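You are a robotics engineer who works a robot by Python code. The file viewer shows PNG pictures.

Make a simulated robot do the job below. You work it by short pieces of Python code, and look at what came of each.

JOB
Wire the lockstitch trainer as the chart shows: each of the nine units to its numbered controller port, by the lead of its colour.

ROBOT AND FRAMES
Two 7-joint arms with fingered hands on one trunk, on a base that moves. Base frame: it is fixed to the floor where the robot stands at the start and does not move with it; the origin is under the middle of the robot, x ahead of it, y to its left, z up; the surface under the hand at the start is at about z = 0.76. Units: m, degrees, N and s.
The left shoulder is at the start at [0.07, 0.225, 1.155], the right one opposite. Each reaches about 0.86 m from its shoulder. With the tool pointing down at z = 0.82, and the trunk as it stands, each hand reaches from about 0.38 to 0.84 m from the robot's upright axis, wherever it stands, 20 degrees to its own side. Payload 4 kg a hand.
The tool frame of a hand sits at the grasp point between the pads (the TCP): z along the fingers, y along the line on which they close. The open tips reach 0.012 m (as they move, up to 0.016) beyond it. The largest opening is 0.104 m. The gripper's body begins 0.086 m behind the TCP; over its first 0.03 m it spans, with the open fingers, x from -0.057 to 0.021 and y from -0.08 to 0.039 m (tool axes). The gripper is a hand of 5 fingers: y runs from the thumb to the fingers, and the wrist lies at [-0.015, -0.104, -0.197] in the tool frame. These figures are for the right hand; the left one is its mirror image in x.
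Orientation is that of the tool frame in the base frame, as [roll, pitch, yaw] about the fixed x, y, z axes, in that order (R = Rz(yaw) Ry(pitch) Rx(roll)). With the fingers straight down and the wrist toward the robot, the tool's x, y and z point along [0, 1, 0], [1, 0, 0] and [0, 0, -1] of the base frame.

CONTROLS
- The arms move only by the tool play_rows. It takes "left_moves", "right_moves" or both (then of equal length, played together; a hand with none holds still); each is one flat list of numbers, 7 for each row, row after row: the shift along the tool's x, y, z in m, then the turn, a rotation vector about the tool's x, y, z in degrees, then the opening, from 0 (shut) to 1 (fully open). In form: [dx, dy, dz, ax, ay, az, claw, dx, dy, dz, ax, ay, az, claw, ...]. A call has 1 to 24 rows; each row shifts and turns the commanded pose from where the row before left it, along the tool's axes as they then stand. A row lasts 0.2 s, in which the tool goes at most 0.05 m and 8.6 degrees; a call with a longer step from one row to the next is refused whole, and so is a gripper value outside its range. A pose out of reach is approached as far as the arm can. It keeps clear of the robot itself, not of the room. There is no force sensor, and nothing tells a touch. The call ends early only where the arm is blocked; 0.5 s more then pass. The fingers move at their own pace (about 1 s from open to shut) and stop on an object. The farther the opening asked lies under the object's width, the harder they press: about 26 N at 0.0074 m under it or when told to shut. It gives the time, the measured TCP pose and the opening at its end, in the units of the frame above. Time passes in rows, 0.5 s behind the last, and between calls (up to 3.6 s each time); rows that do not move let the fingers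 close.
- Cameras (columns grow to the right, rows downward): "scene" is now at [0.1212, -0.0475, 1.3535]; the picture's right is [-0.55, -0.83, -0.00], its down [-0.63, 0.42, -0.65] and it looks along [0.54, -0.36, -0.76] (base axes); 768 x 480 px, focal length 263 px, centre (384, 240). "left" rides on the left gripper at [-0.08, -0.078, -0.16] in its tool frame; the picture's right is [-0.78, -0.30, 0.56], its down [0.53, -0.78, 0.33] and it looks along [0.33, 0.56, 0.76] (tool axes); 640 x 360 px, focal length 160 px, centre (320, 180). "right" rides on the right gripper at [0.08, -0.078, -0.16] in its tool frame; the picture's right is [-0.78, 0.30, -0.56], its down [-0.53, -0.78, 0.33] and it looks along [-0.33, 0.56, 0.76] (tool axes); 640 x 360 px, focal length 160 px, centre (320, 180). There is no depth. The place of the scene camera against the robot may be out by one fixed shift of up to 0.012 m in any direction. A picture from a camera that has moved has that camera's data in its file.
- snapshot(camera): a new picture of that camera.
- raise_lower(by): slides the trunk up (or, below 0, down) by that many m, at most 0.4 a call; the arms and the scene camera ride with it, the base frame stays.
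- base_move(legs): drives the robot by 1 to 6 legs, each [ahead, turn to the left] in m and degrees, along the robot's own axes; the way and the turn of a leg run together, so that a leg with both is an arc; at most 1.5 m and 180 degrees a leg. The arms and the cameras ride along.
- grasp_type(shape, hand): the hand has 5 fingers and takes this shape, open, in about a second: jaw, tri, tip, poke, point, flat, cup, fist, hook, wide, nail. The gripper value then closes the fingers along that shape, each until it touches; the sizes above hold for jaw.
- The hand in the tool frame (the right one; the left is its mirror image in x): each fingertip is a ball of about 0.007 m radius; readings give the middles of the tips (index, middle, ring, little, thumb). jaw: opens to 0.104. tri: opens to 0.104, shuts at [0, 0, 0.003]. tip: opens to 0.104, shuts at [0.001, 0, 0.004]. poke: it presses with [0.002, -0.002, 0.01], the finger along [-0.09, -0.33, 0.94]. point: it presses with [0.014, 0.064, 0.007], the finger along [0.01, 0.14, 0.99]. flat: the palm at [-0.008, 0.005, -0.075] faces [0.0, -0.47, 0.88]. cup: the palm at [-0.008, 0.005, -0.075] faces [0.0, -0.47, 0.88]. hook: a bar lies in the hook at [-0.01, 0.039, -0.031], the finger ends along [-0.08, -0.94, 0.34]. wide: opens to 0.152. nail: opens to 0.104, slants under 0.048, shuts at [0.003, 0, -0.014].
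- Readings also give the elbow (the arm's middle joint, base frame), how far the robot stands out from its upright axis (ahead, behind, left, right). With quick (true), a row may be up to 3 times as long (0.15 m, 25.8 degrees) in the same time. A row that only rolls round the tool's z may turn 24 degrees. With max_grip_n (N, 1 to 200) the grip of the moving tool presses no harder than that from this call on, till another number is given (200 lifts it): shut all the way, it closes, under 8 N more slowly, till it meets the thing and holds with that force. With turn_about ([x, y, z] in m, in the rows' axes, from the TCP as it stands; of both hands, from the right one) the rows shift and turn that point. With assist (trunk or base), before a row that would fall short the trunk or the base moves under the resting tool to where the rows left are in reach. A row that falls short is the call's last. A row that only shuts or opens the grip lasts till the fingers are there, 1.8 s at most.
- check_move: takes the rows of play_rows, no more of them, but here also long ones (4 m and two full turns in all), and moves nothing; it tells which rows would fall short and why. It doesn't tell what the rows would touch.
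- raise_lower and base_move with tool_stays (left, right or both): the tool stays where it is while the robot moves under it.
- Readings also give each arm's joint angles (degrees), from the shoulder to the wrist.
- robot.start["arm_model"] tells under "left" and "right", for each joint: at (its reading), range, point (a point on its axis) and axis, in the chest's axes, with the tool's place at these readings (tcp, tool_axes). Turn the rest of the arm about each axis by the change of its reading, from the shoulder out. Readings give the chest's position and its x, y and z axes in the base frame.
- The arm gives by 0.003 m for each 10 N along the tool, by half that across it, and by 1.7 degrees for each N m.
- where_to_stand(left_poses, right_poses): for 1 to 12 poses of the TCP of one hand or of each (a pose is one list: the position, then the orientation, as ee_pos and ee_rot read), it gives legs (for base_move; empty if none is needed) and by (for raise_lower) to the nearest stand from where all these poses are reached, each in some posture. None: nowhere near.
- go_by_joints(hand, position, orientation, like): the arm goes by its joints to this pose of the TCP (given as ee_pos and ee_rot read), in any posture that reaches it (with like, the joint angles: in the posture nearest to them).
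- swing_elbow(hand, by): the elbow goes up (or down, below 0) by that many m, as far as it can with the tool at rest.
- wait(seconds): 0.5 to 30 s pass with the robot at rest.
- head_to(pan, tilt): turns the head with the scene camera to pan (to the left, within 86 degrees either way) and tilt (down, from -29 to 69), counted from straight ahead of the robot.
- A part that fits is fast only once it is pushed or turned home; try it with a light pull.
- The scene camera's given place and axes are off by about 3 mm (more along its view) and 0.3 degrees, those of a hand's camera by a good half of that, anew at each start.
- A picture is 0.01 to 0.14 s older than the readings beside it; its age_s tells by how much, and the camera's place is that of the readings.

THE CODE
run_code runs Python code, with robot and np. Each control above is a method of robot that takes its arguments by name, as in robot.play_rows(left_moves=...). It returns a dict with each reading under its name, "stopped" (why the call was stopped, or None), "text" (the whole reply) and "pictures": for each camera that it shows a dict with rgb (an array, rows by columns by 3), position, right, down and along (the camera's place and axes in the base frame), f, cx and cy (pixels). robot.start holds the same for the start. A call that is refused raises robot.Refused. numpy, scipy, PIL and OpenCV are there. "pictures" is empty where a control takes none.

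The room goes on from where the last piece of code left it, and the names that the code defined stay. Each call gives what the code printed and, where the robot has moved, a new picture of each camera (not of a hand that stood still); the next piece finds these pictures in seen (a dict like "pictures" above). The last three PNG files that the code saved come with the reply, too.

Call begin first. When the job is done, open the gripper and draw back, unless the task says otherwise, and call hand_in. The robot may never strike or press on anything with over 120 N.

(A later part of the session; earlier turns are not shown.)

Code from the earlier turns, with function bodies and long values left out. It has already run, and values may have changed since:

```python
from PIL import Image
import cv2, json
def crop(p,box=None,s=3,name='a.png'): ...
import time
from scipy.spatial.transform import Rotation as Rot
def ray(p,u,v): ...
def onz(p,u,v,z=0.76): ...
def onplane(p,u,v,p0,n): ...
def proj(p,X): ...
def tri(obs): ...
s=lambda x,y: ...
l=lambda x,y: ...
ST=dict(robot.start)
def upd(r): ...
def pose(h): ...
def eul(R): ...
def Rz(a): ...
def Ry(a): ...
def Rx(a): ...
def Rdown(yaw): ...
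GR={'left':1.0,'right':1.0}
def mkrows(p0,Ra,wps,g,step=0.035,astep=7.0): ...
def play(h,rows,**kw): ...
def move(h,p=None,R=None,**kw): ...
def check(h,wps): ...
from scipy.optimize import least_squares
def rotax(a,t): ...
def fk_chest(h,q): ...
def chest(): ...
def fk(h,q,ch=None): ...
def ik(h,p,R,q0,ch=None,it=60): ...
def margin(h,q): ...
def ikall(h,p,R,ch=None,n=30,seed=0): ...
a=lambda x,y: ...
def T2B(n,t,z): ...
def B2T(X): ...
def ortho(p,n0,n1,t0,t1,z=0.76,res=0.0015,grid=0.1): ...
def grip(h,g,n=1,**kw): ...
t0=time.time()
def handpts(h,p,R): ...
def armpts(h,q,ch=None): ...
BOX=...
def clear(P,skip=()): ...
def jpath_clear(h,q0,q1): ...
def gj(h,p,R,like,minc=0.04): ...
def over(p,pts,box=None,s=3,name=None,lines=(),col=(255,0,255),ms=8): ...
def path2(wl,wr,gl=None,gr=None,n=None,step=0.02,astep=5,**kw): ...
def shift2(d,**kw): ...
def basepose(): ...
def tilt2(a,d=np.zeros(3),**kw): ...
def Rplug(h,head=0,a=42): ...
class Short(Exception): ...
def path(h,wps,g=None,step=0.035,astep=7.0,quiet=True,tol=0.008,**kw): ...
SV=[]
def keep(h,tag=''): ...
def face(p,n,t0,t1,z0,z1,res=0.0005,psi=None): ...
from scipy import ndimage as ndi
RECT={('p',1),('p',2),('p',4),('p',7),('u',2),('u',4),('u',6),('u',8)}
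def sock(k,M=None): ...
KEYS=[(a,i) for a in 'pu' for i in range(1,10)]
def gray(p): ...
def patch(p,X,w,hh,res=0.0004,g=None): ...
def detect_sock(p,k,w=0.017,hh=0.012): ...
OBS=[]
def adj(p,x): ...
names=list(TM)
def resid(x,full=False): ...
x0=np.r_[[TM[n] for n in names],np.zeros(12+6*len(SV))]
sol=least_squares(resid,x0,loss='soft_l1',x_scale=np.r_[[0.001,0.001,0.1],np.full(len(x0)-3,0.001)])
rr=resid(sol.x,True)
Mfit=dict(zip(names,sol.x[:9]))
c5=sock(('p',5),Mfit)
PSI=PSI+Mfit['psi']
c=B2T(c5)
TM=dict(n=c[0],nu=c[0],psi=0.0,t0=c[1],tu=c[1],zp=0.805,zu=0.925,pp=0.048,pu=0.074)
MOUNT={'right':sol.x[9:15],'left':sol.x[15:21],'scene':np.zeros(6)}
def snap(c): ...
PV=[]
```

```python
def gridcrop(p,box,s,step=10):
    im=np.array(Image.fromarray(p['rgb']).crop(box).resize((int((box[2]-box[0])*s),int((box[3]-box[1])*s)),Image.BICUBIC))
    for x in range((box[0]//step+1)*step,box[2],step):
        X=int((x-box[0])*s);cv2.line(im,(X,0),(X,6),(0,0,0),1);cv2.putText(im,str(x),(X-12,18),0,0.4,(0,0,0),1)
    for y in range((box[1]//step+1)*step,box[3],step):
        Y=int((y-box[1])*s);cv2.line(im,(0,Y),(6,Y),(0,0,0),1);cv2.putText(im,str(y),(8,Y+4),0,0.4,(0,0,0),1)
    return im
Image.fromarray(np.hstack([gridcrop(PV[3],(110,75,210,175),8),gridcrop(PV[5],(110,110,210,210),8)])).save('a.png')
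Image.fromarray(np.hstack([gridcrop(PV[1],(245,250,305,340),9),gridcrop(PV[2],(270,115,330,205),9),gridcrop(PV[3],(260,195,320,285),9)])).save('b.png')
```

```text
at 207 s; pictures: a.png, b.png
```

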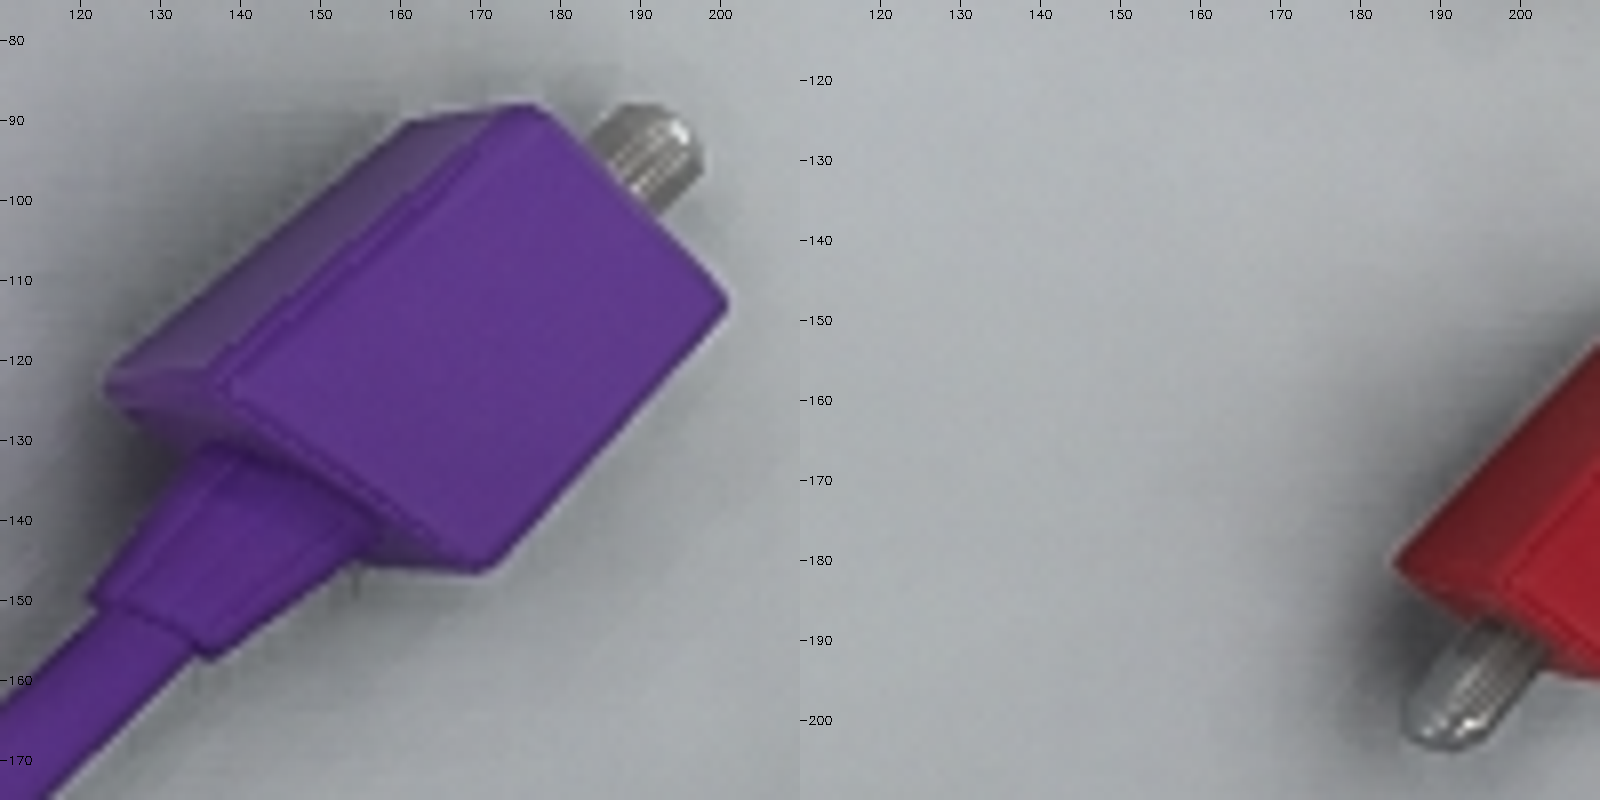

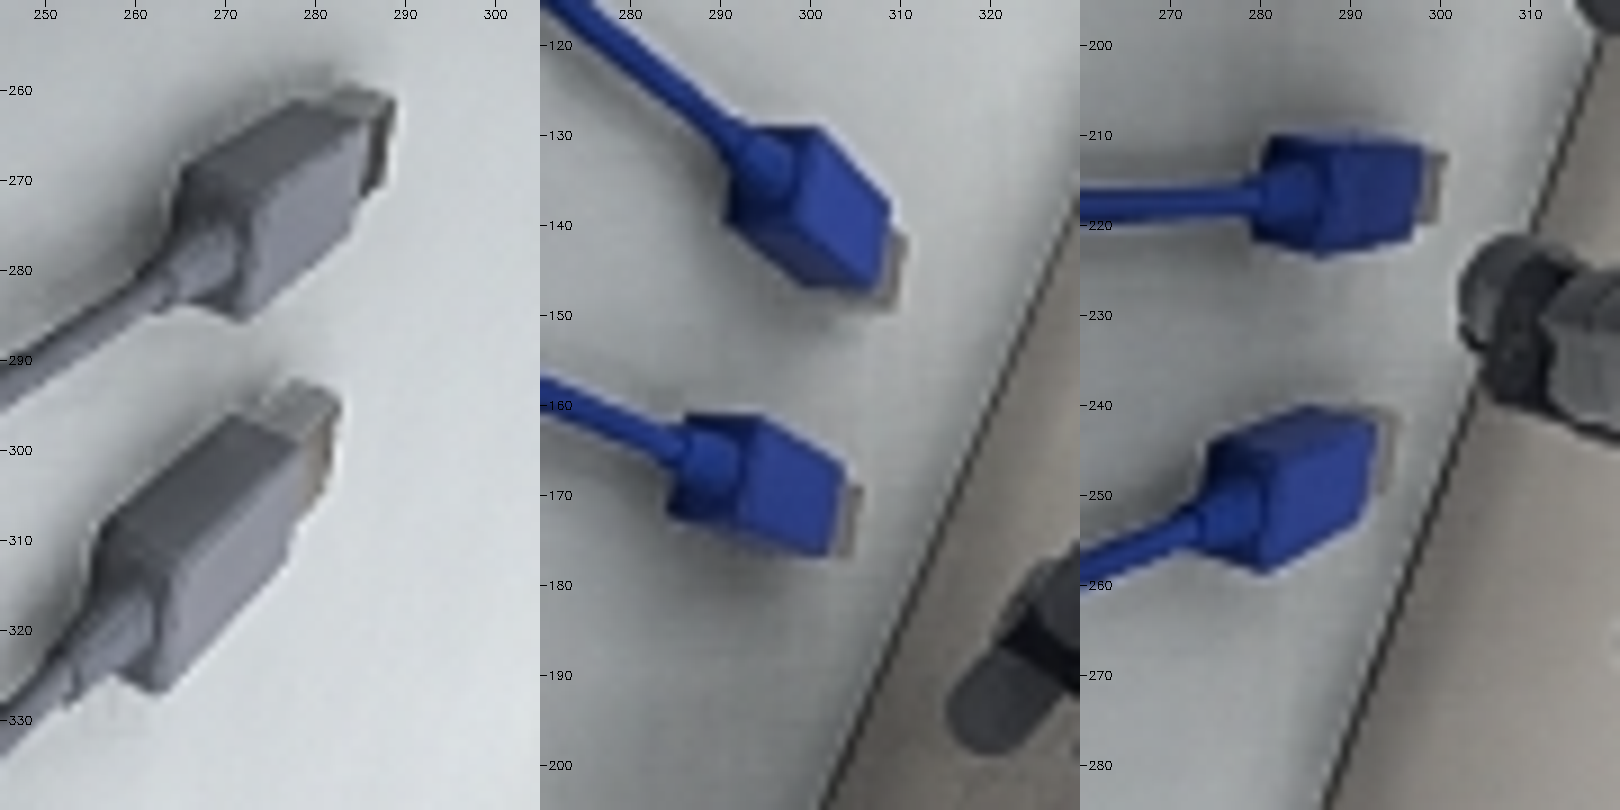

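```python
p=PV[3]
for H in(0.012,0.013,0.014,0.016):
    T=[B2T(onz(p,u,v,0.76+H)) for u,v in((137.5,123),(176,87),(202,113),(170,147.5))]
    Bm=[B2T(onz(p,u,v,0.76)) for u,v in((122,123),(161,89.5))]
    print(H,'L',np.linalg.norm(T[0]-T[1]).round(4),'W',np.linalg.norm(T[1]-T[2]).round(4),np.linalg.norm(T[3]-T[0]).round(4),'off',(T[0]-Bm[0])[:2],(T[1]-Bm[1])[:2],'tip',B2T(onz(p,194.5,91,0.76+H/2))[:2]-(T[1]+T[2])[:2]/2)
def Rlook(h,head,a): return Rplug(h,head,a)
# camera over the blue and grey plugs, hand turned along the trainer
move('right',T2B(0.60,-0.40,0.90))
PW=[]
for (n,t,hd) in((0.715,-0.26,80),(0.70,-0.54,75)):
    move('right',T2B(n-0.03,t,0.90),Rplug('right',hd));move('right',T2B(n-0.03,t,0.805));PW.append(snap('right'));move('right',T2B(n-0.03,t,0.90))
crop(np.hstack([p['rgb'][:,:330] for p in PW]),None,2.8,'a.png')
```

```text
0.012 L 0.0245 W 0.0147 0.014 off [0.0003 0.0001] [-0.      0.0003] tip [-0.001   0.0098]
0.013 L 0.0243 W 0.0145 0.0138 off [ 0.0001 -0.0002] [-0.0002 -0.0003] tip [-0.0009  0.0101]
0.014 L 0.024 W 0.0144 0.0137 off [-0.0002 -0.0006] [-0.0004 -0.0009] tip [-0.0008  0.0103]
0.016 L 0.0235 W 0.0141 0.0134 off [-0.0006 -0.0013] [-0.0007 -0.0021] tip [-0.0005  0.0109]
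STOPPED: stopped in row 3 (right hand): the arm was blocked; the commanded pose is now the measured one
right at T [ 0.6862 -0.259   0.8692] err mm [ 1.2  1.  64.2] deg 0.0 w 0.0324 q [56.2, 16.8, -48.7, 47.0, 98.2, -103.8, -160.3]
clock: 213.5
left_ee_pos: [0.6696, -0.0116, 1.0004]
left_ee_rot: [-180.0, -42.1, -22.8]
left_grip_width: 0.0321
left_shape: tip
left_fingertips: [[0.0004, 0.0237, 0.004], [0.0095, -0.0042, -0.0471], [0.0246, -0.0078, -0.0546], [0.0373, -0.0072, -0.0625], [0.0006, -0.023, 0.0033]]
left_joint angles: [-15.5, 69.6, 21.8, 102.9, 110.8, -61.0, -106.7]
left_elbow: [0.3177, 0.2602, 1.111]
right_ee_pos: [
Traceback (most recent call last):
  File "code29", line 12, in <module>
    move('right',T2B(n-0.03,t,0.90),Rplug('right',hd));move('right',T2B(n-0.03,t,0.805));PW.append(snap('right'));move('right',T2B(n-0.03,t,0.90))
                                                       ~~~~^^^^^^^^^^^^^^^^^^^^^^^^^^^^^
  File "code4", line 38, in move
    def move(h,p=None,R=None,**kw): return path(h,[(p,R)],**kw)
                                           ~~~~^^^^^^^^^^^^^^^^
  File "code24", line 13, in path
    if r.get('stopped') or np.linalg.norm(e)>tol or ea>3: print(r['text'][:400]); raise Short()
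                                                                                  ^^^^^^^^^^^^^
Short
at 213 s; pictures: scene, right
```

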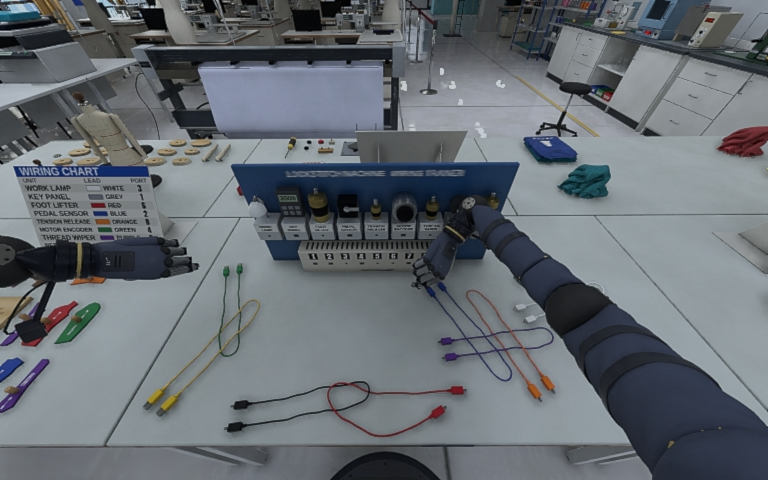

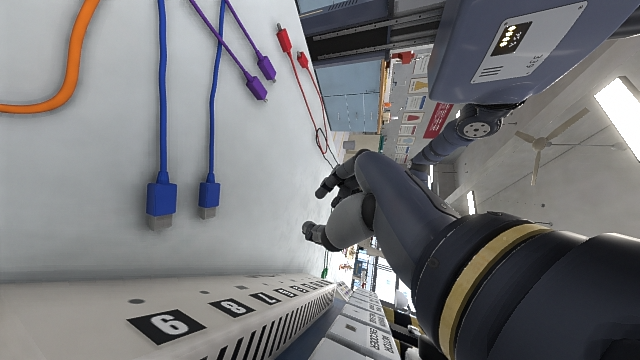

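```python
pblue=snap('right')
q=ST['right_joint angles'];print(np.round(B2T(armpts('right',q)[:,:3]),3),clear(armpts('right',q)))
move('right',T2B(0.60,-0.26,0.88))
move('right',T2B(0.62,-0.34,0.95),Rplug('right',0))
move('right',T2B(0.72,-0.36,1.0))
p=snap('right')
for k in KEYS:
    d=detect_sock(p,k)
    if d: print(k,np.round(d[0]-proj(p,sock(k)),2),end=' ')
crop(np.vstack([face(SV[8],0.79,-0.56,-0.1,0.76,1.1,0.0007),face(p,0.79,-0.56,-0.1,0.76,1.1,0.0007)]),None,1,'a.png')
```

```text
[[ 0.657 -0.253  0.869]
 [ 0.716 -0.263  0.869]
 [ 0.638 -0.277  0.899]
 [ 0.721 -0.291  0.899]
 [ 0.666 -0.261  0.937]
 [ 0.677 -0.313  0.954]
 [ 0.731 -0.349  0.984]
 [ 0.738 -0.443  0.943]
 [ 0.472 -0.481  1.055]
 [ 0.531 -0.464  1.05 ]
 [ 0.59  -0.447  1.044]
 [ 0.65  -0.429  1.038]
 [ 0.709 -0.412  1.032]
 [ 0.769 -0.395  1.026]
 [ 0.308 -0.432  1.155]
 [ 0.39  -0.456  1.105]] {'table': np.float64(0.09705990182143222), 'trainer': np.float64(-0.04355814577602563), 'chart': np.float64(0.8002094018985143), 'card2': np.float64(0.8699258234464632)}
('p', 7) [-0.02 -0.43] ('p', 8) [-0.1  -0.49] ('p', 9) [-0.14 -0.46] ('u', 5) [-0.   -0.36] ('u', 6) [ 0.04 -0.44] ('u', 7) [ 0.03 -0.45] ('u', 8) [-0.01 -0.54] ('u', 9) [-0.04 -0.6 ]
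at 219 s; pictures: scene, right, a.png
```

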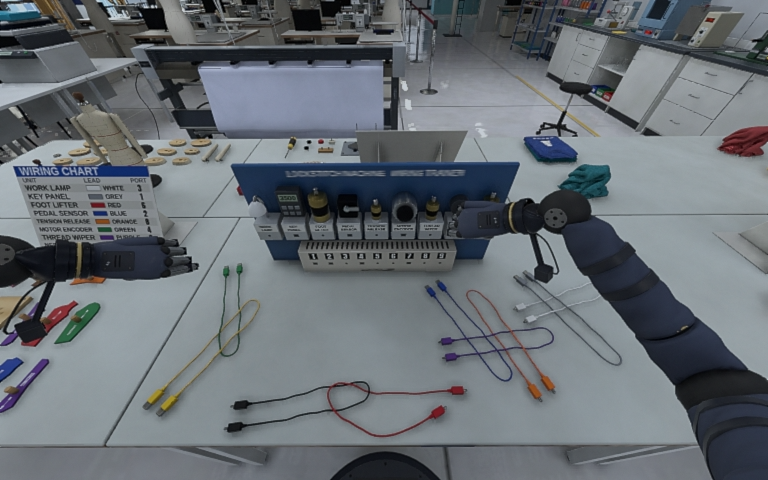

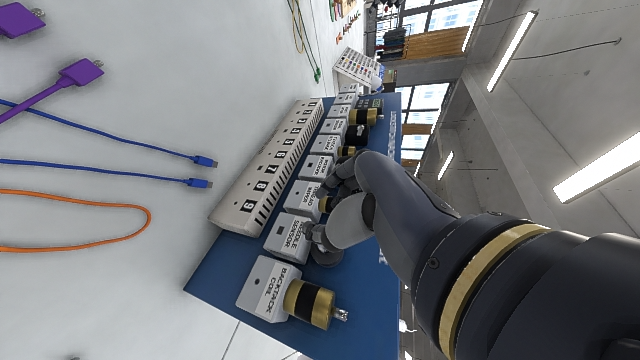

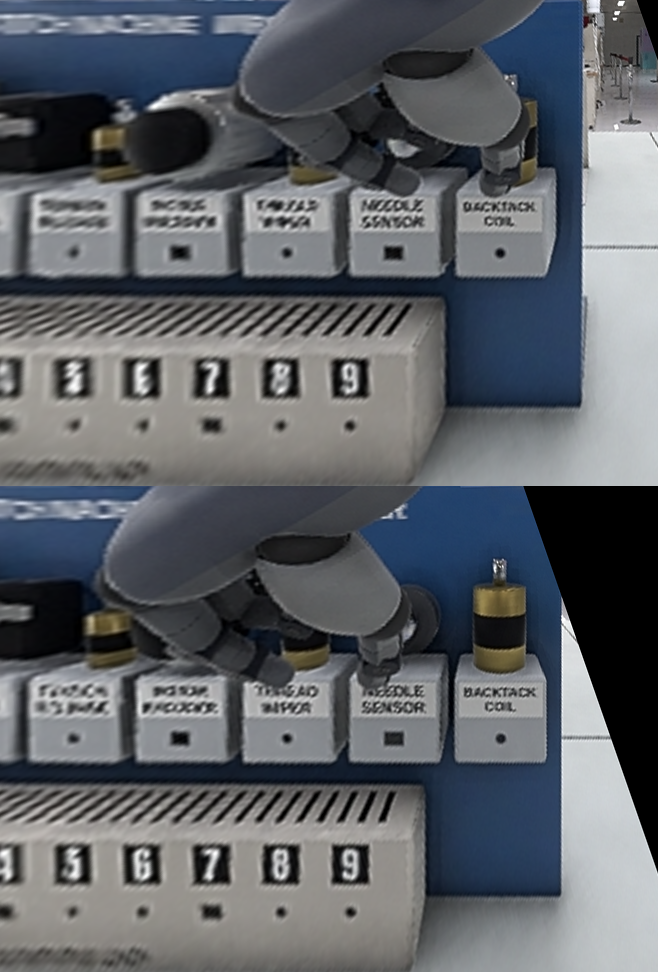

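```python
BOX['trainer']=([0.788,-0.485,0.76],[0.87,0.176,1.06]);BOX['panel']=([0.835,-0.52,0.76],[0.87,0.21,1.125]);BOX['enc']=([0.77,-0.26,0.96],[0.84,-0.2,1.04])
def handpts(h,p,R):
    sx=1 if h=='right' else -1
    P=np.array([[0,0.0,0.003,0.006],[0,0.04,-0.04,0.012],[0,-0.04,-0.04,0.014],[-0.042,0.028,-0.05,0.011],[-0.042,0.0,-0.06,0.010],[-0.015,0,-0.1,0.042],[-0.015,-0.06,-0.14,0.04],[0.088,-0.09,-0.178,0.03]])
    P[:,0]*=sx
    return np.c_[P[:,:3]@R.T+p,P[:,3]]
def simpath(h,w,q=None,p=None,R=None,ch=None):
    q=np.array(ST[h+'_joint angles'] if q is None else q,float)
    if p is None: p,R=pose(h)
    res={};emax=0;mmin=999
    for p1,R1 in w:
        rv=Rot.from_matrix(R.T@R1).as_rotvec();n=max(1,int(np.ceil(max(np.linalg.norm(p1-p)/0.03,np.degrees(np.linalg.norm(rv))/8))))
        for i in range(1,n+1):
            pp=p+(p1-p)*i/n;RR=R@Rot.from_rotvec(rv*i/n).as_matrix()
            q,e=ik(h,pp,RR,q,ch,it=25);emax=max(emax,e);mmin=min(mmin,margin(h,q).min())
            A=armpts(h,q,ch);A[:8]=handpts(h,pp,RR)
            for k,v in clear(A[1:]).items(): res[k]=min(res.get(k,9),v)
        p,R=p1,R1
    return q,emax,mmin,res
_path=path
def path(h,wps,minc=0.008,**kw):
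    p,R=pose(h);w=[]
    for a,b in wps:
        p=p if a is None else np.array(a,float);R=R if b is None else b;w.append((p,R))
    q,e,m,res=simpath(h,w)
    c0=min(clear(armpts(h,ST[h+'_joint angles'])[1:]).values())
    if min(res.values())<min(minc,c0-0.003) or e>0.004:
        print('UNSAFE',h,np.round(q),'e %.4f m %.0f'%(e,m),{k:round(float(v),3) for k,v in res.items() if v<0.1});raise Short()
    return _path(h,w,**kw)
def move(h,p=None,R=None,**kw): return path(h,[(p,R)],**kw)
Image.fromarray(gridcrop(pblue,(135,160,235,240),12)).save('a.png')
```

```text
at 219 s; pictures: a.png
```

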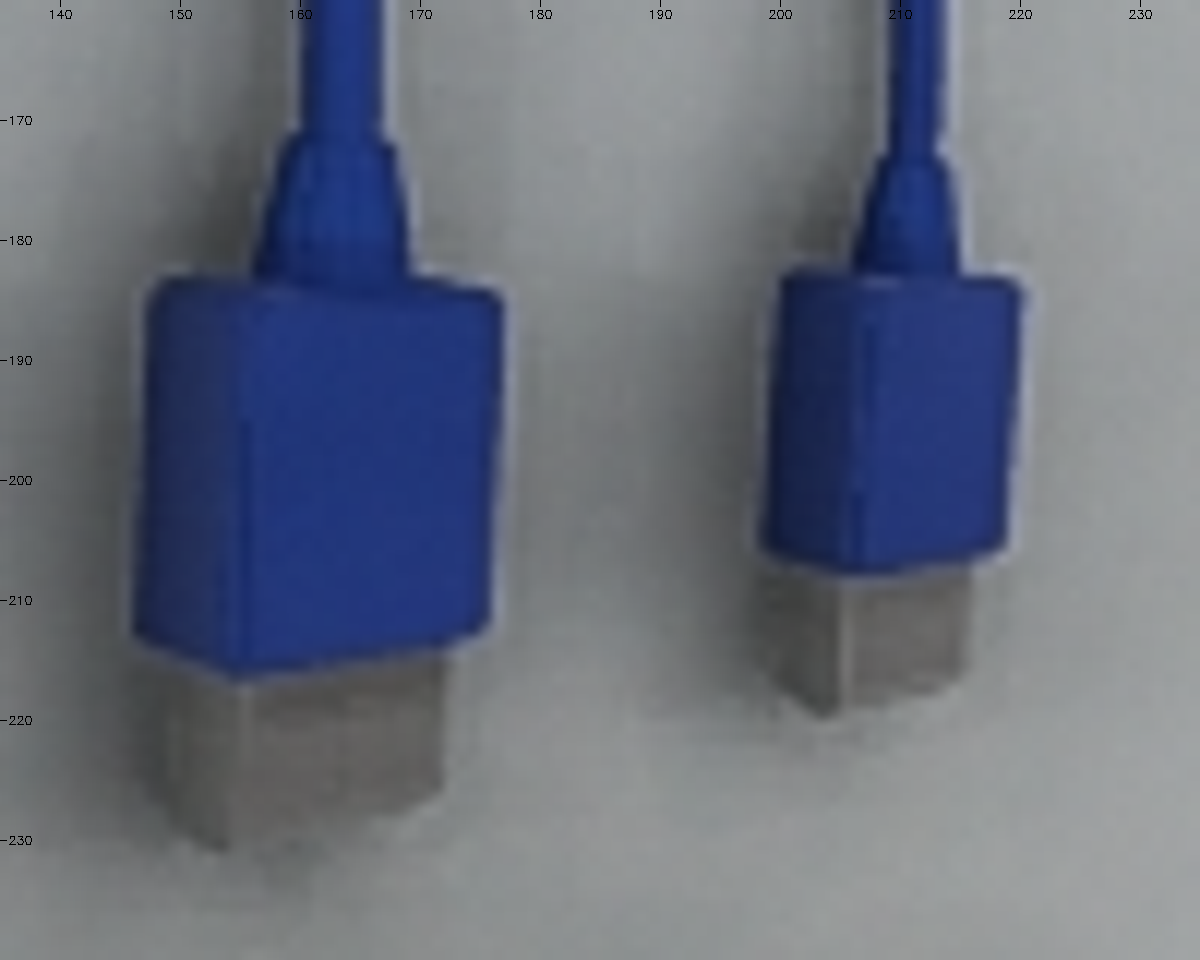

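```python
p=pblue
for H in(0.010,0.012,0.014):
    T=[B2T(onz(p,u,v,0.76+H)) for u,v in((156,184),(155,216.5),(176,212.7),(177,184))]
    Bm=[B2T(onz(p,u,v,0.76)) for u,v in((147.5,183),(146,213))]
    Tg=[B2T(onz(p,u,v,0.76+H-0.002)) for u,v in((154,231),(172,226))]
    print(H,'L',np.linalg.norm(T[0]-T[1]).round(4),'W',np.linalg.norm(T[1]-T[2]).round(4),np.linalg.norm(T[3]-T[0]).round(4),'off',(T[0]-Bm[0])[:2],(T[1]-Bm[1])[:2],'tongueW',np.linalg.norm(Tg[0]-Tg[1]).round(4),'len',np.linalg.norm(((Tg[0]+Tg[1])-(T[1]+T[2]))[:2]/2).round(4))
# close looks at crossings
CR=[]
for n,t in((0.72,-0.66),(0.66,-0.46),(0.66,-0.40),(0.54,-0.06)):
    move('right',T2B(0.68 if n>0.6 else 0.56,t,0.90));move('right',T2B(n,t,0.82));CR.append(snap('right'));move('right',T2B(n,t,0.9))
move('right',T2B(0.6,-0.45,0.98))
move('left',T2B(0.72,0.20,0.92));move('left',T2B(0.72,0.20,0.82));CR.append(snap('left'));move('left',T2B(0.62,0.25,0.98))
Image.fromarray(np.hstack([ortho(CR[0],0.56,0.76,-0.78,-0.58,0.762,0.0003,0),ortho(CR[1],0.47,0.67,-0.57,-0.37,0.762,0.0003,0)])).save('a.png')
Image.fromarray(np.hstack([ortho(CR[3],0.34,0.54,-0.2,0.0,0.762,0.0003,0),ortho(CR[4],0.52,0.72,0.14,0.34,0.762,0.0003,0)])).save('b.png')
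```

```text
0.01 L 0.0265 W 0.0142 0.0141 off [-0.0007  0.0006] [0.0005 0.0018] tongueW 0.0121 len 0.0124
0.012 L 0.0262 W 0.014 0.014 off [-0.0005 -0.0003] [0.0004 0.0007] tongueW 0.012 len 0.0123
0.014 L 0.0258 W 0.0139 0.0138 off [-0.0003 -0.0012] [ 0.0004 -0.0003] tongueW 0.0118 len 0.0121
at 244 s; pictures: scene, right, left, a.png, b.png
```

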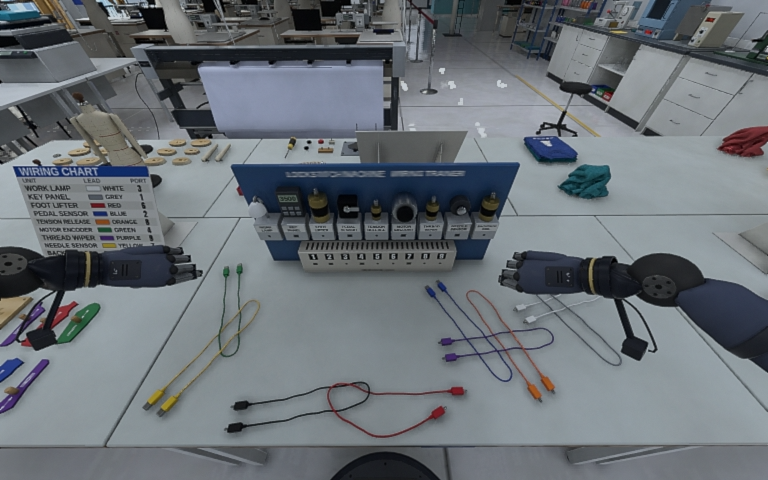

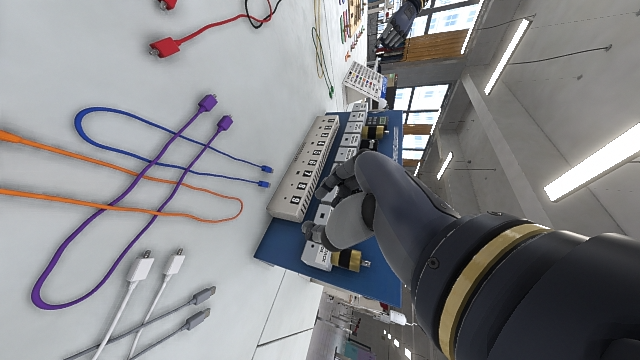

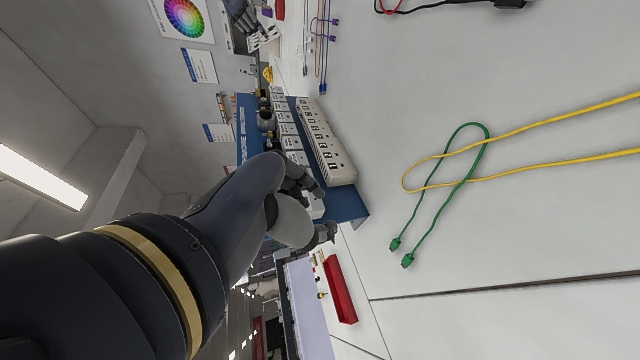

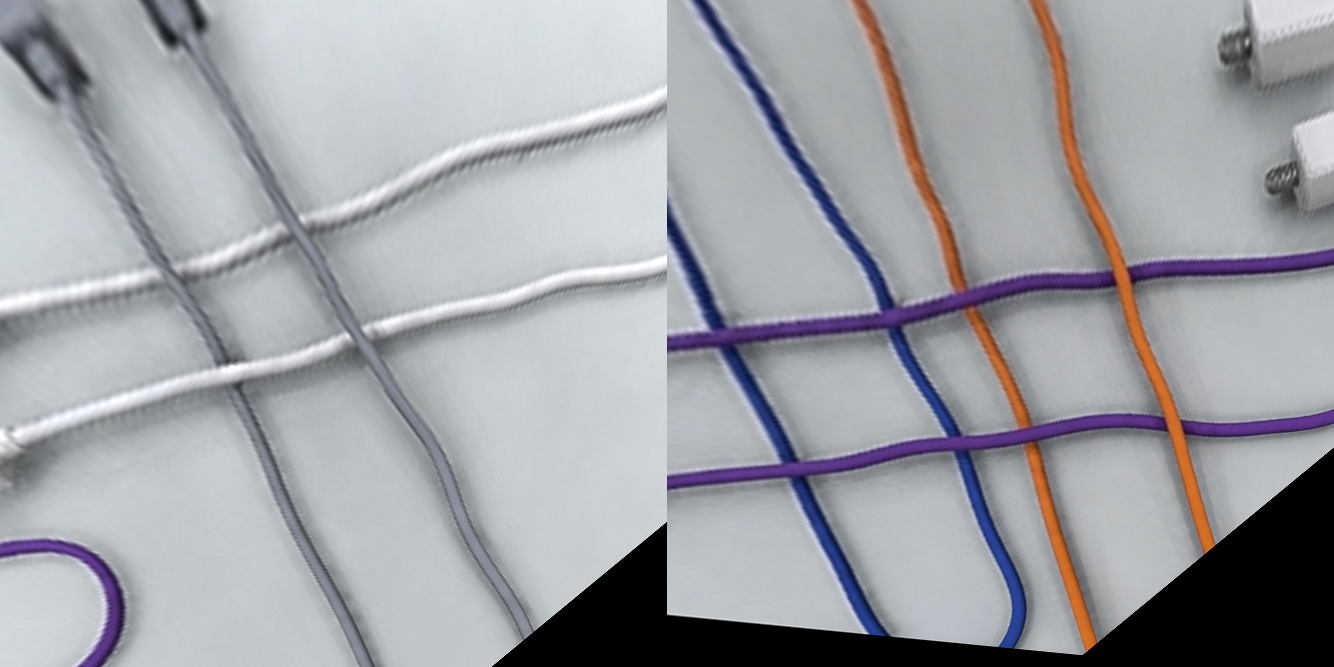

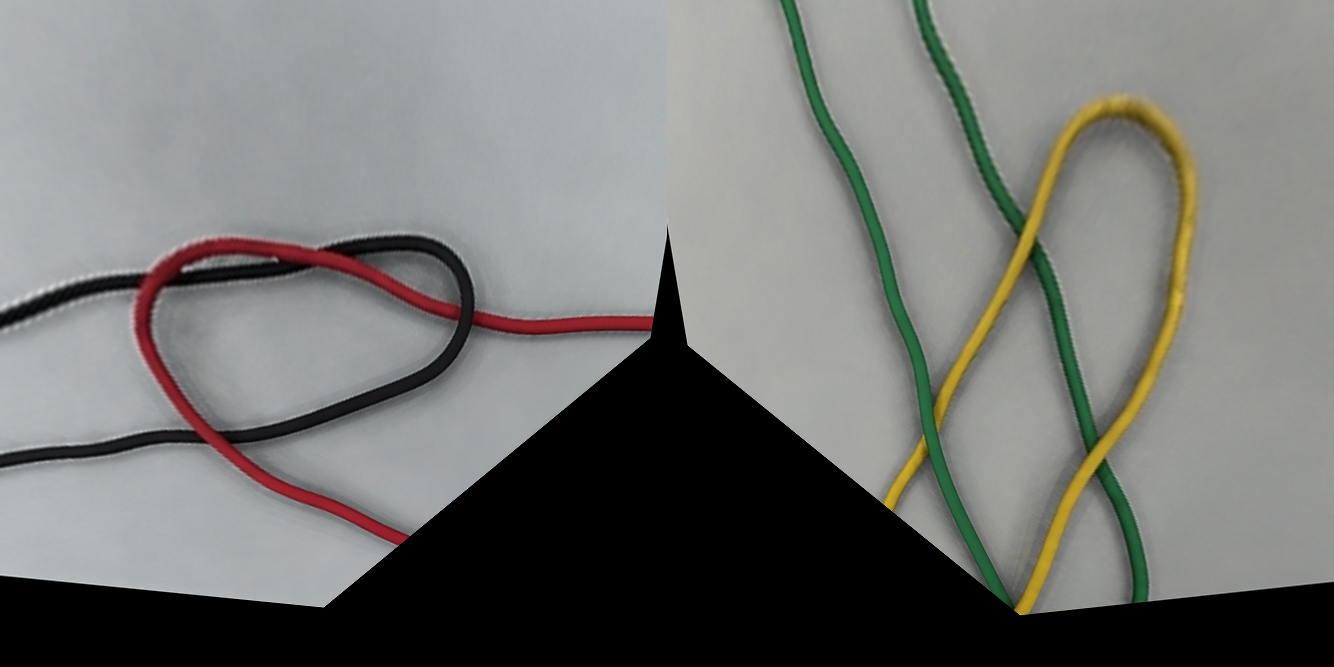

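```python
ps=snap('scene')
Image.fromarray(ortho(ps,0.3,0.9,-0.9,0.42,0.766,0.0007,0.1)).save('a.png')
QH=[29,40,-33,100,60,-46,-90]
for h,n,t in(('right',0.55,-0.35),('right',0.44,-0.33),('right',0.45,-0.54),('right',0.63,-0.58),('right',0.42,0.12),('left',0.42,0.12),('left',0.44,0.3),('left',0.55,-0.35),('left',0.44,-0.33)):
    s_=''
    for sg in(1,-1):
        q,e=ik(h,T2B(n,t,0.85),Rplug(h,0),QH);last=0
        for hd in range(10,190,10):
            q,e=ik(h,T2B(n,t,0.77),Rplug(h,sg*hd),q)
            if e>0.002: break
            last=sg*hd;ql=q
        s_+=' %d %s'%(last,np.round(ql))
    print(h,n,t,s_)
```

```text
right 0.55 -0.35  80 [  35.   41.  -55.   76.  106.  -91. -165.] -150 [  15.  -21.   -9.   73.  -69. -112.   47.]
right 0.44 -0.33  100 [  42.   48.  -77.   93.  108.  -86. -169.] -140 [  -9.  -21.  -22.   96.  -76. -109.   41.]
right 0.45 -0.54  0 [  -9.  -21.  -22.   96.  -76. -109.   41.] -180 [  10.  -11.   18.   92.  113.  113. -138.]
right 0.63 -0.58  40 [  30.   48.  -29.   46.  108.  -91. -170.] -180 [  50.   -2.   36.   30.  -76. -101.   61.]
right 0.42 0.12  90 [  46.  -17.  -88.   52.  103.  -62. -142.] 0 [  46.  -17.  -88.   52.  103.  -62. -142.]
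left 0.42 0.12  170 [  -1.  -21.   10.  101.  -74. -109.   40.] -70 [  -9.   59.  -17.   96.  105.  -88. -170.]
left 0.44 0.3  0 [  -9.   59.  -17.   96.  105.  -88. -170.] 0 [  -9.   59.  -17.   96.  105.  -88. -170.]
left 0.55 -0.35  40 [  2. -21. -56.  76. -53. -62.   3.] -100 [  55.  -15.  -78.   27.  106.  -88. -170.]
left 0.44 -0.33  50 [-16. -21. -61.  82. -73. -69.  13.] -120 [  54.   -7.  -92.   54.  110.  -88. -167.]
at 244 s; pictures: a.png
```

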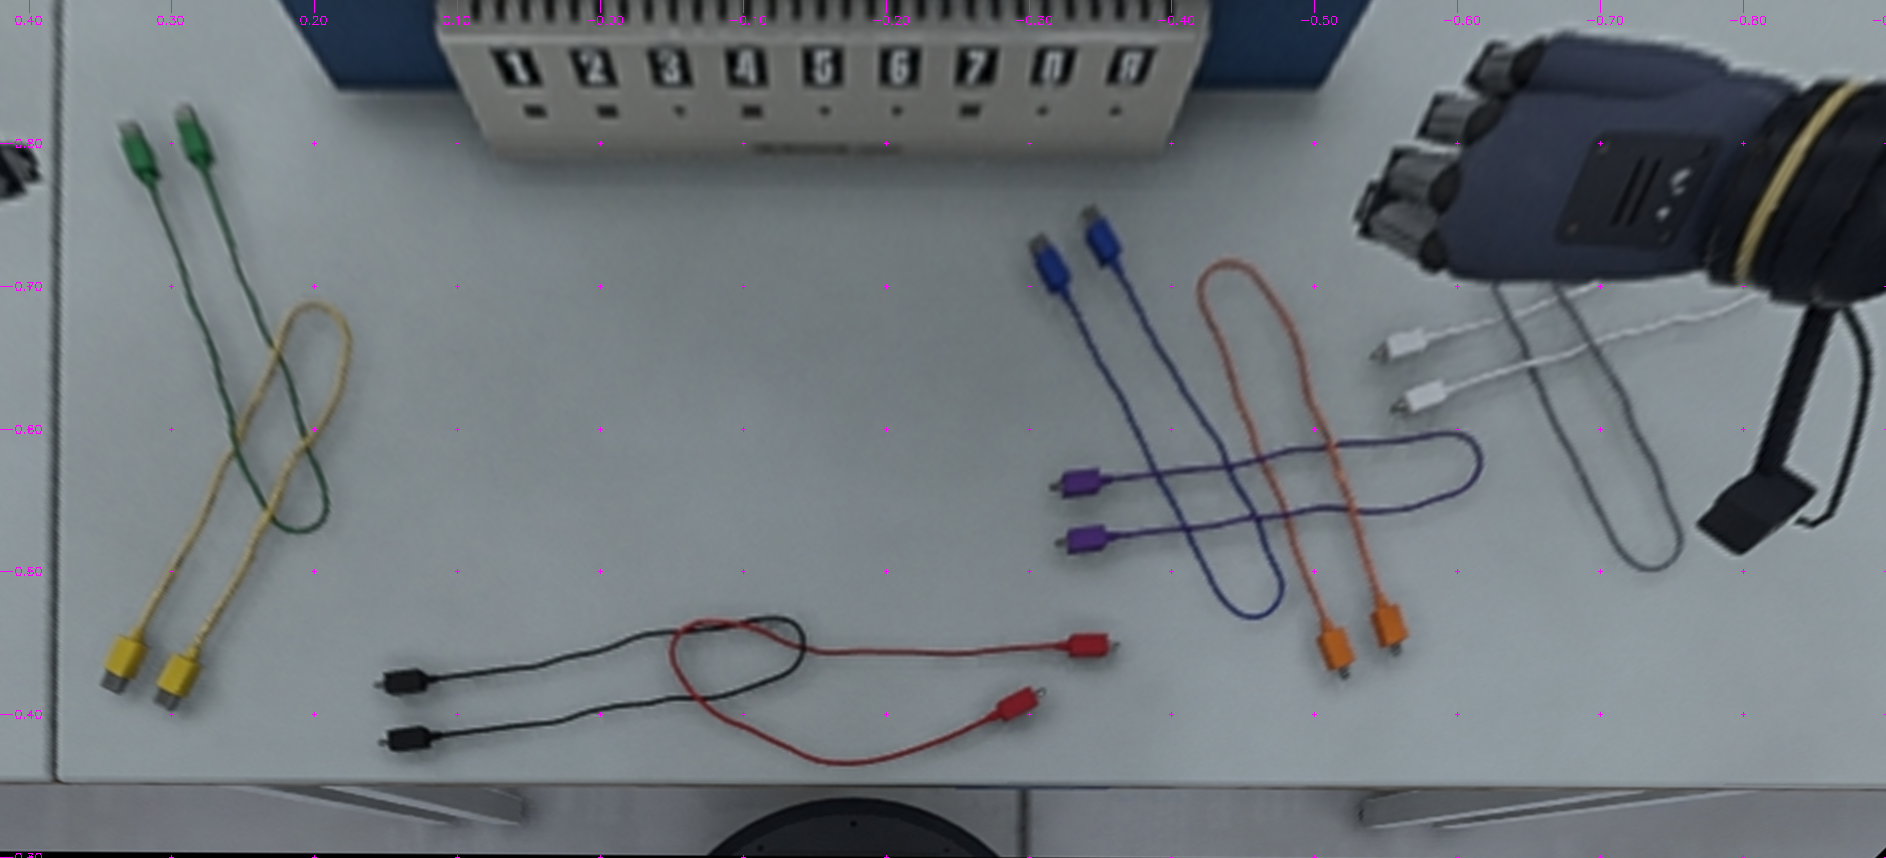

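```python
from scipy.optimize import minimize
DIM={'round':(0.0243,0.0142,0.0128),'rect':(0.026,0.0141,0.0128)}
KIND={c:'round' for c in('white','red','orange','purple','black')};KIND.update({c:'rect' for c in('grey','blue','green','yellow')})
def boxedges(c,hs):
    E=[]
    for ax in range(3):
        o=[i for i in range(3) if i!=ax]
        for s1 in(-1,1):
            for s2 in(-1,1):
                A=np.array(c,float);A[o[0]]+=s1*hs[o[0]];A[o[1]]+=s2*hs[o[1]];B=A.copy();A[ax]-=hs[ax];B[ax]+=hs[ax]
                n1=np.zeros(3);n1[o[0]]=s1;n2=np.zeros(3);n2[o[1]]=s2;E.append((A,B,n1,n2))
    return E
def inbox(P,cam,hs):
    d=cam-P;d=np.where(np.abs(d)<1e-9,1e-9,d);t1=(-hs-P)/d;t2=(hs-P)/d
    tn=np.minimum(t1,t2).max(1);tf=np.maximum(t1,t2).min(1);return (tf>np.maximum(tn,0)+1e-4)
def model_pts(kind,cam,ds=0.0012):
    # plug frame: x to the tip, y left, z up, origin body centre. cam in plug frame
    L,W,H=DIM[kind];hs=np.array([L,W,H])/2;out=[]
    def add(A,B,w,occ):
        n=max(2,int(np.linalg.norm(B-A)/ds));s_=(np.arange(n)+0.5)/n;P=A+(B-A)*s_[:,None]
        keep=~inbox(P,cam,hs-0.0002) if occ else np.ones(n,bool)
        d=(B-A)/np.linalg.norm(B-A)
        for x in P[keep]: out.append(np.r_[x,d,w])
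    def box(c,h2,occ,skipback=False,w=1):
        for A,B,n1,n2 in boxedges(c,h2):
            if skipback and (n1[0]<0 or n2[0]<0): continue
            m=(A+B)/2;v1=(cam-m)@n1>0;v2=(cam-m)@n2>0
            sh=0 if occ else 0.0002*(n1+n2)
            if v1!=v2: add(A-sh,B-sh,w,occ)
            elif v1 and v2: add(A-sh,B-sh,0.5*w,occ)
    box([0,0,0],hs,False)
    def cone(x0,r0,x1,r1,w):
        v=cam-np.array([(x0+x1)/2,0,0]);sd=np.cross([1,0,0],v);sd/=np.linalg.norm(sd)
        for sg in(-1,1): add(np.array([x0,0,0])+sg*sd*r0,np.array([x1,0,0])+sg*sd*r1,w,True)
    if kind=='rect': box([L/2+0.006,0,0],[0.006,0.006,0.004],True,True,1.5)
    else:
        cone(L/2,0.00275,L/2+0.0085,0.00275,2)
        v=cam-np.array([L/2+0.01,0,0]);sd=np.cross([1,0,0],v);sd/=np.linalg.norm(sd)
        add(np.array([L/2+0.0102,0,0])-sd*0.0015,np.array([L/2+0.0102,0,0])+sd*0.0015,1,True)
    cone(-L/2,0.0042,-L/2-0.009,0.0027,0.7)
    return np.array(out)
def prep(p,sig):
    key='G%.1f'%sig
    if key not in p:
        I=np.sqrt(p['rgb'].astype(np.float32)+4)*16
        p[key]=(np.stack([ndi.gaussian_filter(I[...,c],sig,order=(0,1)) for c in range(3)],-1)*sig,np.stack([ndi.gaussian_filter(I[...,c],sig,order=(1,0)) for c in range(3)],-1)*sig)
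    return p[key]
def samp(G,uv):
    x=np.clip(uv[:,0]-0.5,0,G.shape[1]-1.001);y=np.clip(uv[:,1]-0.5,0,G.shape[0]-1.001);x0=x.astype(int);y0=y.astype(int);a=(x-x0)[:,None];b=(y-y0)[:,None]
    return G[y0,x0]*(1-a)*(1-b)+G[y0,x0+1]*a*(1-b)+G[y0+1,x0]*(1-a)*b+G[y0+1,x0+1]*a*b
def escore(p,M,c,R,sig):
    gx,gy=prep(p,sig);P=M[:,:3]@R.T+c;uv=proj(p,P);d=proj(p,P+0.001*M[:,3:6]@R.T)-uv;ln=np.linalg.norm(d,axis=1)+1e-9;d/=ln[:,None]
    X=samp(gx,uv);Y=samp(gy,uv);gn=np.linalg.norm(X*d[:,1:2]-Y*d[:,0:1],axis=1);gt=np.linalg.norm(X*d[:,0:1]+Y*d[:,1:2],axis=1)
    return (M[:,6]*np.sqrt(ln)*np.sqrt(np.maximum(gn-0.7*gt,0)+1)).sum()
def fitplug(views,kind,c0,R0_,free=(0,1,5),rng_=(0.005,8),n=250,prior=None,vis=None,seed=0):
    free=list(free);sc=np.array([rng_[0]]*3+[np.radians(rng_[1])]*3)[free]
    def un(x):
        v=np.zeros(6);v[free]=x*sc;return c0+R0_@v[:3],R0_@Rot.from_rotvec(v[3:]).as_matrix()
    def mk(c,R):
        Ms=[model_pts(kind,R.T@(p['position']-c)) for p in views]
        if vis: Ms=[M[vis(p,M[:,:3]@R.T+c)] for p,M in zip(views,Ms)]
        return Ms
    Ms=mk(c0,R0_)
    def f(x,sig):
        c,R=un(x);return -sum(escore(p,M,c,R,sig) for p,M in zip(views,Ms))+(0 if prior is None else prior*(x@x))
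    g=np.random.default_rng(seed);X=np.vstack([np.zeros(len(free)),g.uniform(-1,1,(n,len(free)))]);v=np.array([f(x,1.4) for x in X]);best=[]
    for x in X[np.argsort(v)[:5]]:
        for sig,st in((1.4,0.3),(0.7,0.15)):
            o=minimize(f,x,args=(sig,),method='Nelder-Mead',options=dict(initial_simplex=np.vstack([x,x+st*np.eye(len(x))]),xatol=0.01,fatol=0.3,maxfev=350));x=o.x
        best.append((o.fun,x))
    x=min(best,key=lambda b:b[0])[1];Ms=mk(*un(x))
    x=minimize(f,x,args=(0.7,),method='Nelder-Mead',options=dict(initial_simplex=np.vstack([x,x+0.1*np.eye(len(x))]),xatol=0.005,fatol=0.1,maxfev=600)).x
    return un(x)
def showplug(p,kind,c,R,half=0.033,size=520,extra=(),center=None,dots=True):
    cc=c if center is None else center
    u=proj(p,cc);r_=max(np.abs(proj(p,cc+half*np.array(v))-u).max() for v in np.vstack([np.eye(3),-np.eye(3)]));r_=int(np.clip(r_,12,110))
    box=(int(u[0])-r_,int(u[1])-r_,int(u[0])+r_,int(u[1])+r_);s_=size/(2*r_)
    im=np.array(Image.fromarray(p['rgb']).crop(box).resize((size,size),Image.BICUBIC))
    if dots:
        M=model_pts(kind,R.T@(p['position']-c))
        for x in (proj(p,M[:,:3]@R.T+c)-box[:2])*s_: cv2.circle(im,(int(x[0]),int(x[1])),1,(0,255,255),-1)
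    for X in extra:
        x=(proj(p,X)-box[:2])*s_;cv2.drawMarker(im,(int(x[0]),int(x[1])),(255,0,255),cv2.MARKER_CROSS,9,1)
    return im
def heading(R): return (np.degrees(np.arctan2(R[1,0],R[0,0]))-PSI+180)%360-180
def Rh(hd): return Rz(PSI+hd)
def lookplug(h,col,n,t,hd,back=0.04,z=0.815,a=42,rng_=(0.008,12),name='a.png',hhd=None):
    c=T2B(n,t,0.7664);d=Rh(hd if hhd is None else hhd)[:,0]
    move(h,np.r_[(c+d*back)[:2],z],Rplug(h,hd if hhd is None else hhd,a))
    p=snap(h);c,R=fitplug([p],KIND[col],c,Rh(hd),rng_=rng_)
    print(col,'at',B2T(c),'heading %.1f'%heading(R))
    if name: Image.fromarray(showplug(p,KIND[col],c,R)).save(name)
    return c,R,p
move('right',T2B(0.47,-0.32,0.92),Rplug('right',-62))
t0=time.time()
cP,RP,pP=lookplug('right','red',0.407,-0.292,-62)
print(time.time()-t0,ST['right_joint angles'])
```

```text
UNSAFE right [ -6.  16. -52. 142. -44. -99.  -7.] e 0.0798 m 2 {}
Traceback (most recent call last):
  File "code34", line 95, in <module>
    move('right',T2B(0.47,-0.32,0.92),Rplug('right',-62))
    ~~~~^^^^^^^^^^^^^^^^^^^^^^^^^^^^^^^^^^^^^^^^^^^^^^^^^
  File "code31", line 31, in move
    def move(h,p=None,R=None,**kw): return path(h,[(p,R)],**kw)
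                                           ~~~~^^^^^^^^^^^^^^^^
  File "code31", line 29, in path
    print('UNSAFE',h,np.round(q),'e %.4f m %.0f'%(e,m),{k:round(float(v),3) for k,v in res.items() if v<0.1});raise Short()
                                                                                                              ^^^^^^^^^^^^^
Short
at 244 s; pictures: none, as the robot has not moved
```

```python
def trunk(z,stay=None):
    dz=z-ST['chest position'][2]
    if abs(dz)<0.004: return
    c,C=chest();ch=(c+[0,0,dz],C)
    for h in('left','right'):
        if stay in(h,'both'):
            q,e=ik(h,*pose(h),ST[h+'_joint angles'],ch)
            if e>0.002: print('trunk: unreachable',h);raise Short()
        else: q=ST[h+'_joint angles']
        cl=clear(armpts(h,q,ch)[1:])
        if min(cl.values())<0.008: print('trunk unsafe',h,cl);raise Short()
    kw={} if stay is None else dict(tool_stays=stay)
    upd(robot.raise_lower(by=float(dz),**kw))
trunk(1.34)
move('right',T2B(0.56,-0.40,0.92),Rplug('right',-30))
move('right',T2B(0.45,-0.32,0.87),Rplug('right',-62))
t0=time.time()
cP,RP,pP=lookplug('right','red',0.407,-0.292,-62)
print(time.time()-t0,ST['right_joint angles'])
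```

```text
red at [ 0.4054 -0.2901  0.7664] heading -64.2
2.3982765674591064 [-33.3, 10.1, -32.9, 110.4, -62.8, -49.1, 17.8]
at 250 s; pictures: scene, right, left, a.png
```

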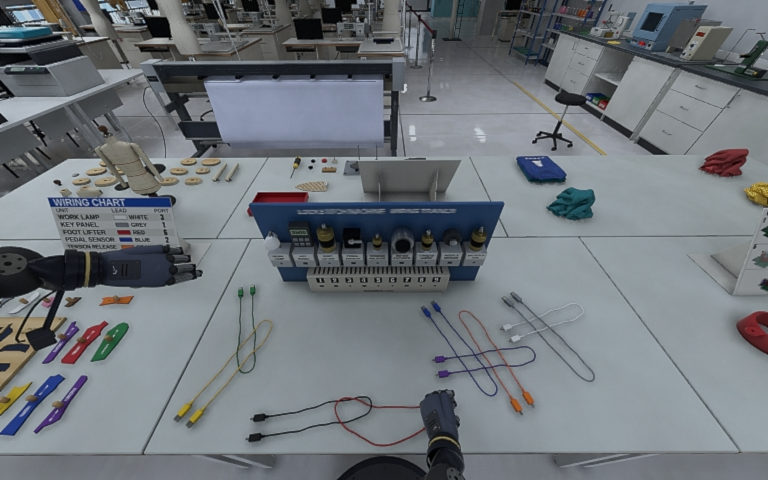

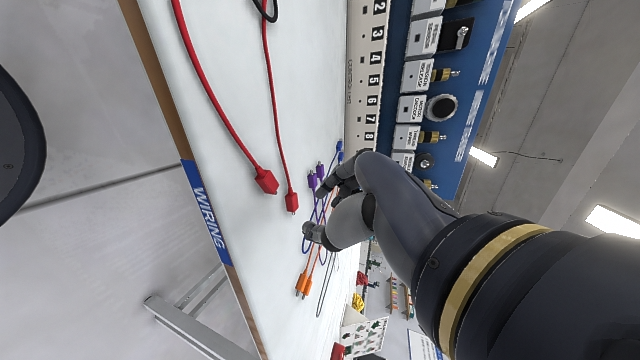

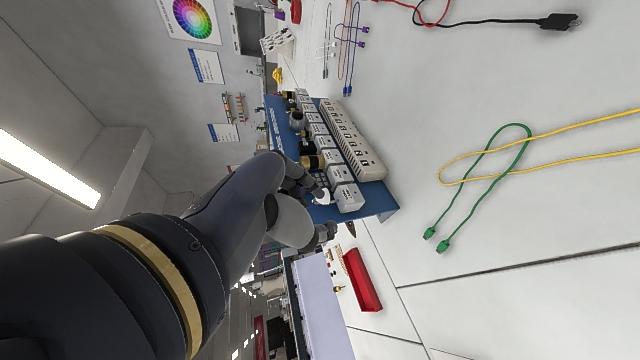

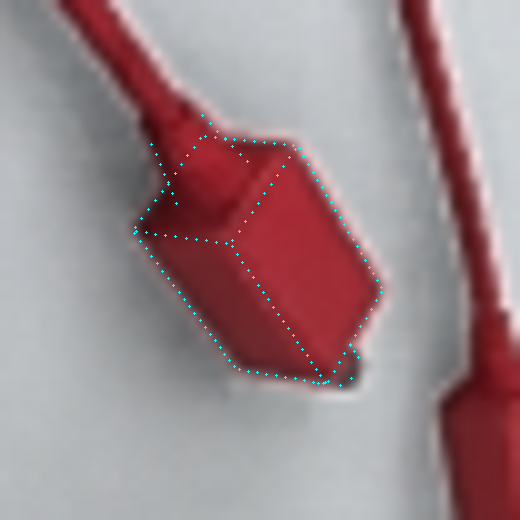

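```python
def rel(h,d,step=0.01,g=None,hold=0,Q=None,**kw):
    # relative move of the commanded pose by d (base axes), optional small turn Q (base axes) about the TCP
    if g is not None: GR[h]=g
    p,R=pose(h);rows=mkrows(p,R,[(p+np.array(d),R if Q is None else Q@R)],GR[h],step,4)+[[0,0,0,0,0,0,GR[h]]]*hold
    r=play(h,rows,**kw)
    if r.get('stopped'): raise Short()
    return r
def graspose(h,c,R,a=42,back=0.005,z=0.7702):
    return np.r_[(c-R[:,0]*back)[:2],z],Rplug(h,heading(R),a)
def around(h,c,R,a=42,op=0.28,back=0.005,z=0.7702):
    p,Rt=graspose(h,c,R,a,back,z)
    move(h,p+[0,0,0.03],Rt,g=op)
    e=p+[0,0,0.03]-pose(h)[0]
    rel(h,e*0.6+[0,0,-0.022],step=0.012)
    e=p+[0,0,0.008]-pose(h)[0]
    rel(h,e*0.5+[0,0,-0.008],step=0.004)
    print('around err mm',np.round((pose(h)[0]-p)*1000,1),ST[h+'_fingertips'][0],ST[h+'_fingertips'][4])
around('right',cP,RP)
p=snap('right');Image.fromarray(showplug(p,'round',cP,RP,size=700)).save('a.png')
```

```text
around err mm [0.7 0.9 1.1] [0.0007, 0.0201, 0.0046] [0.0, -0.0241, 0.0028]
at 253 s; pictures: scene, right, a.png
```

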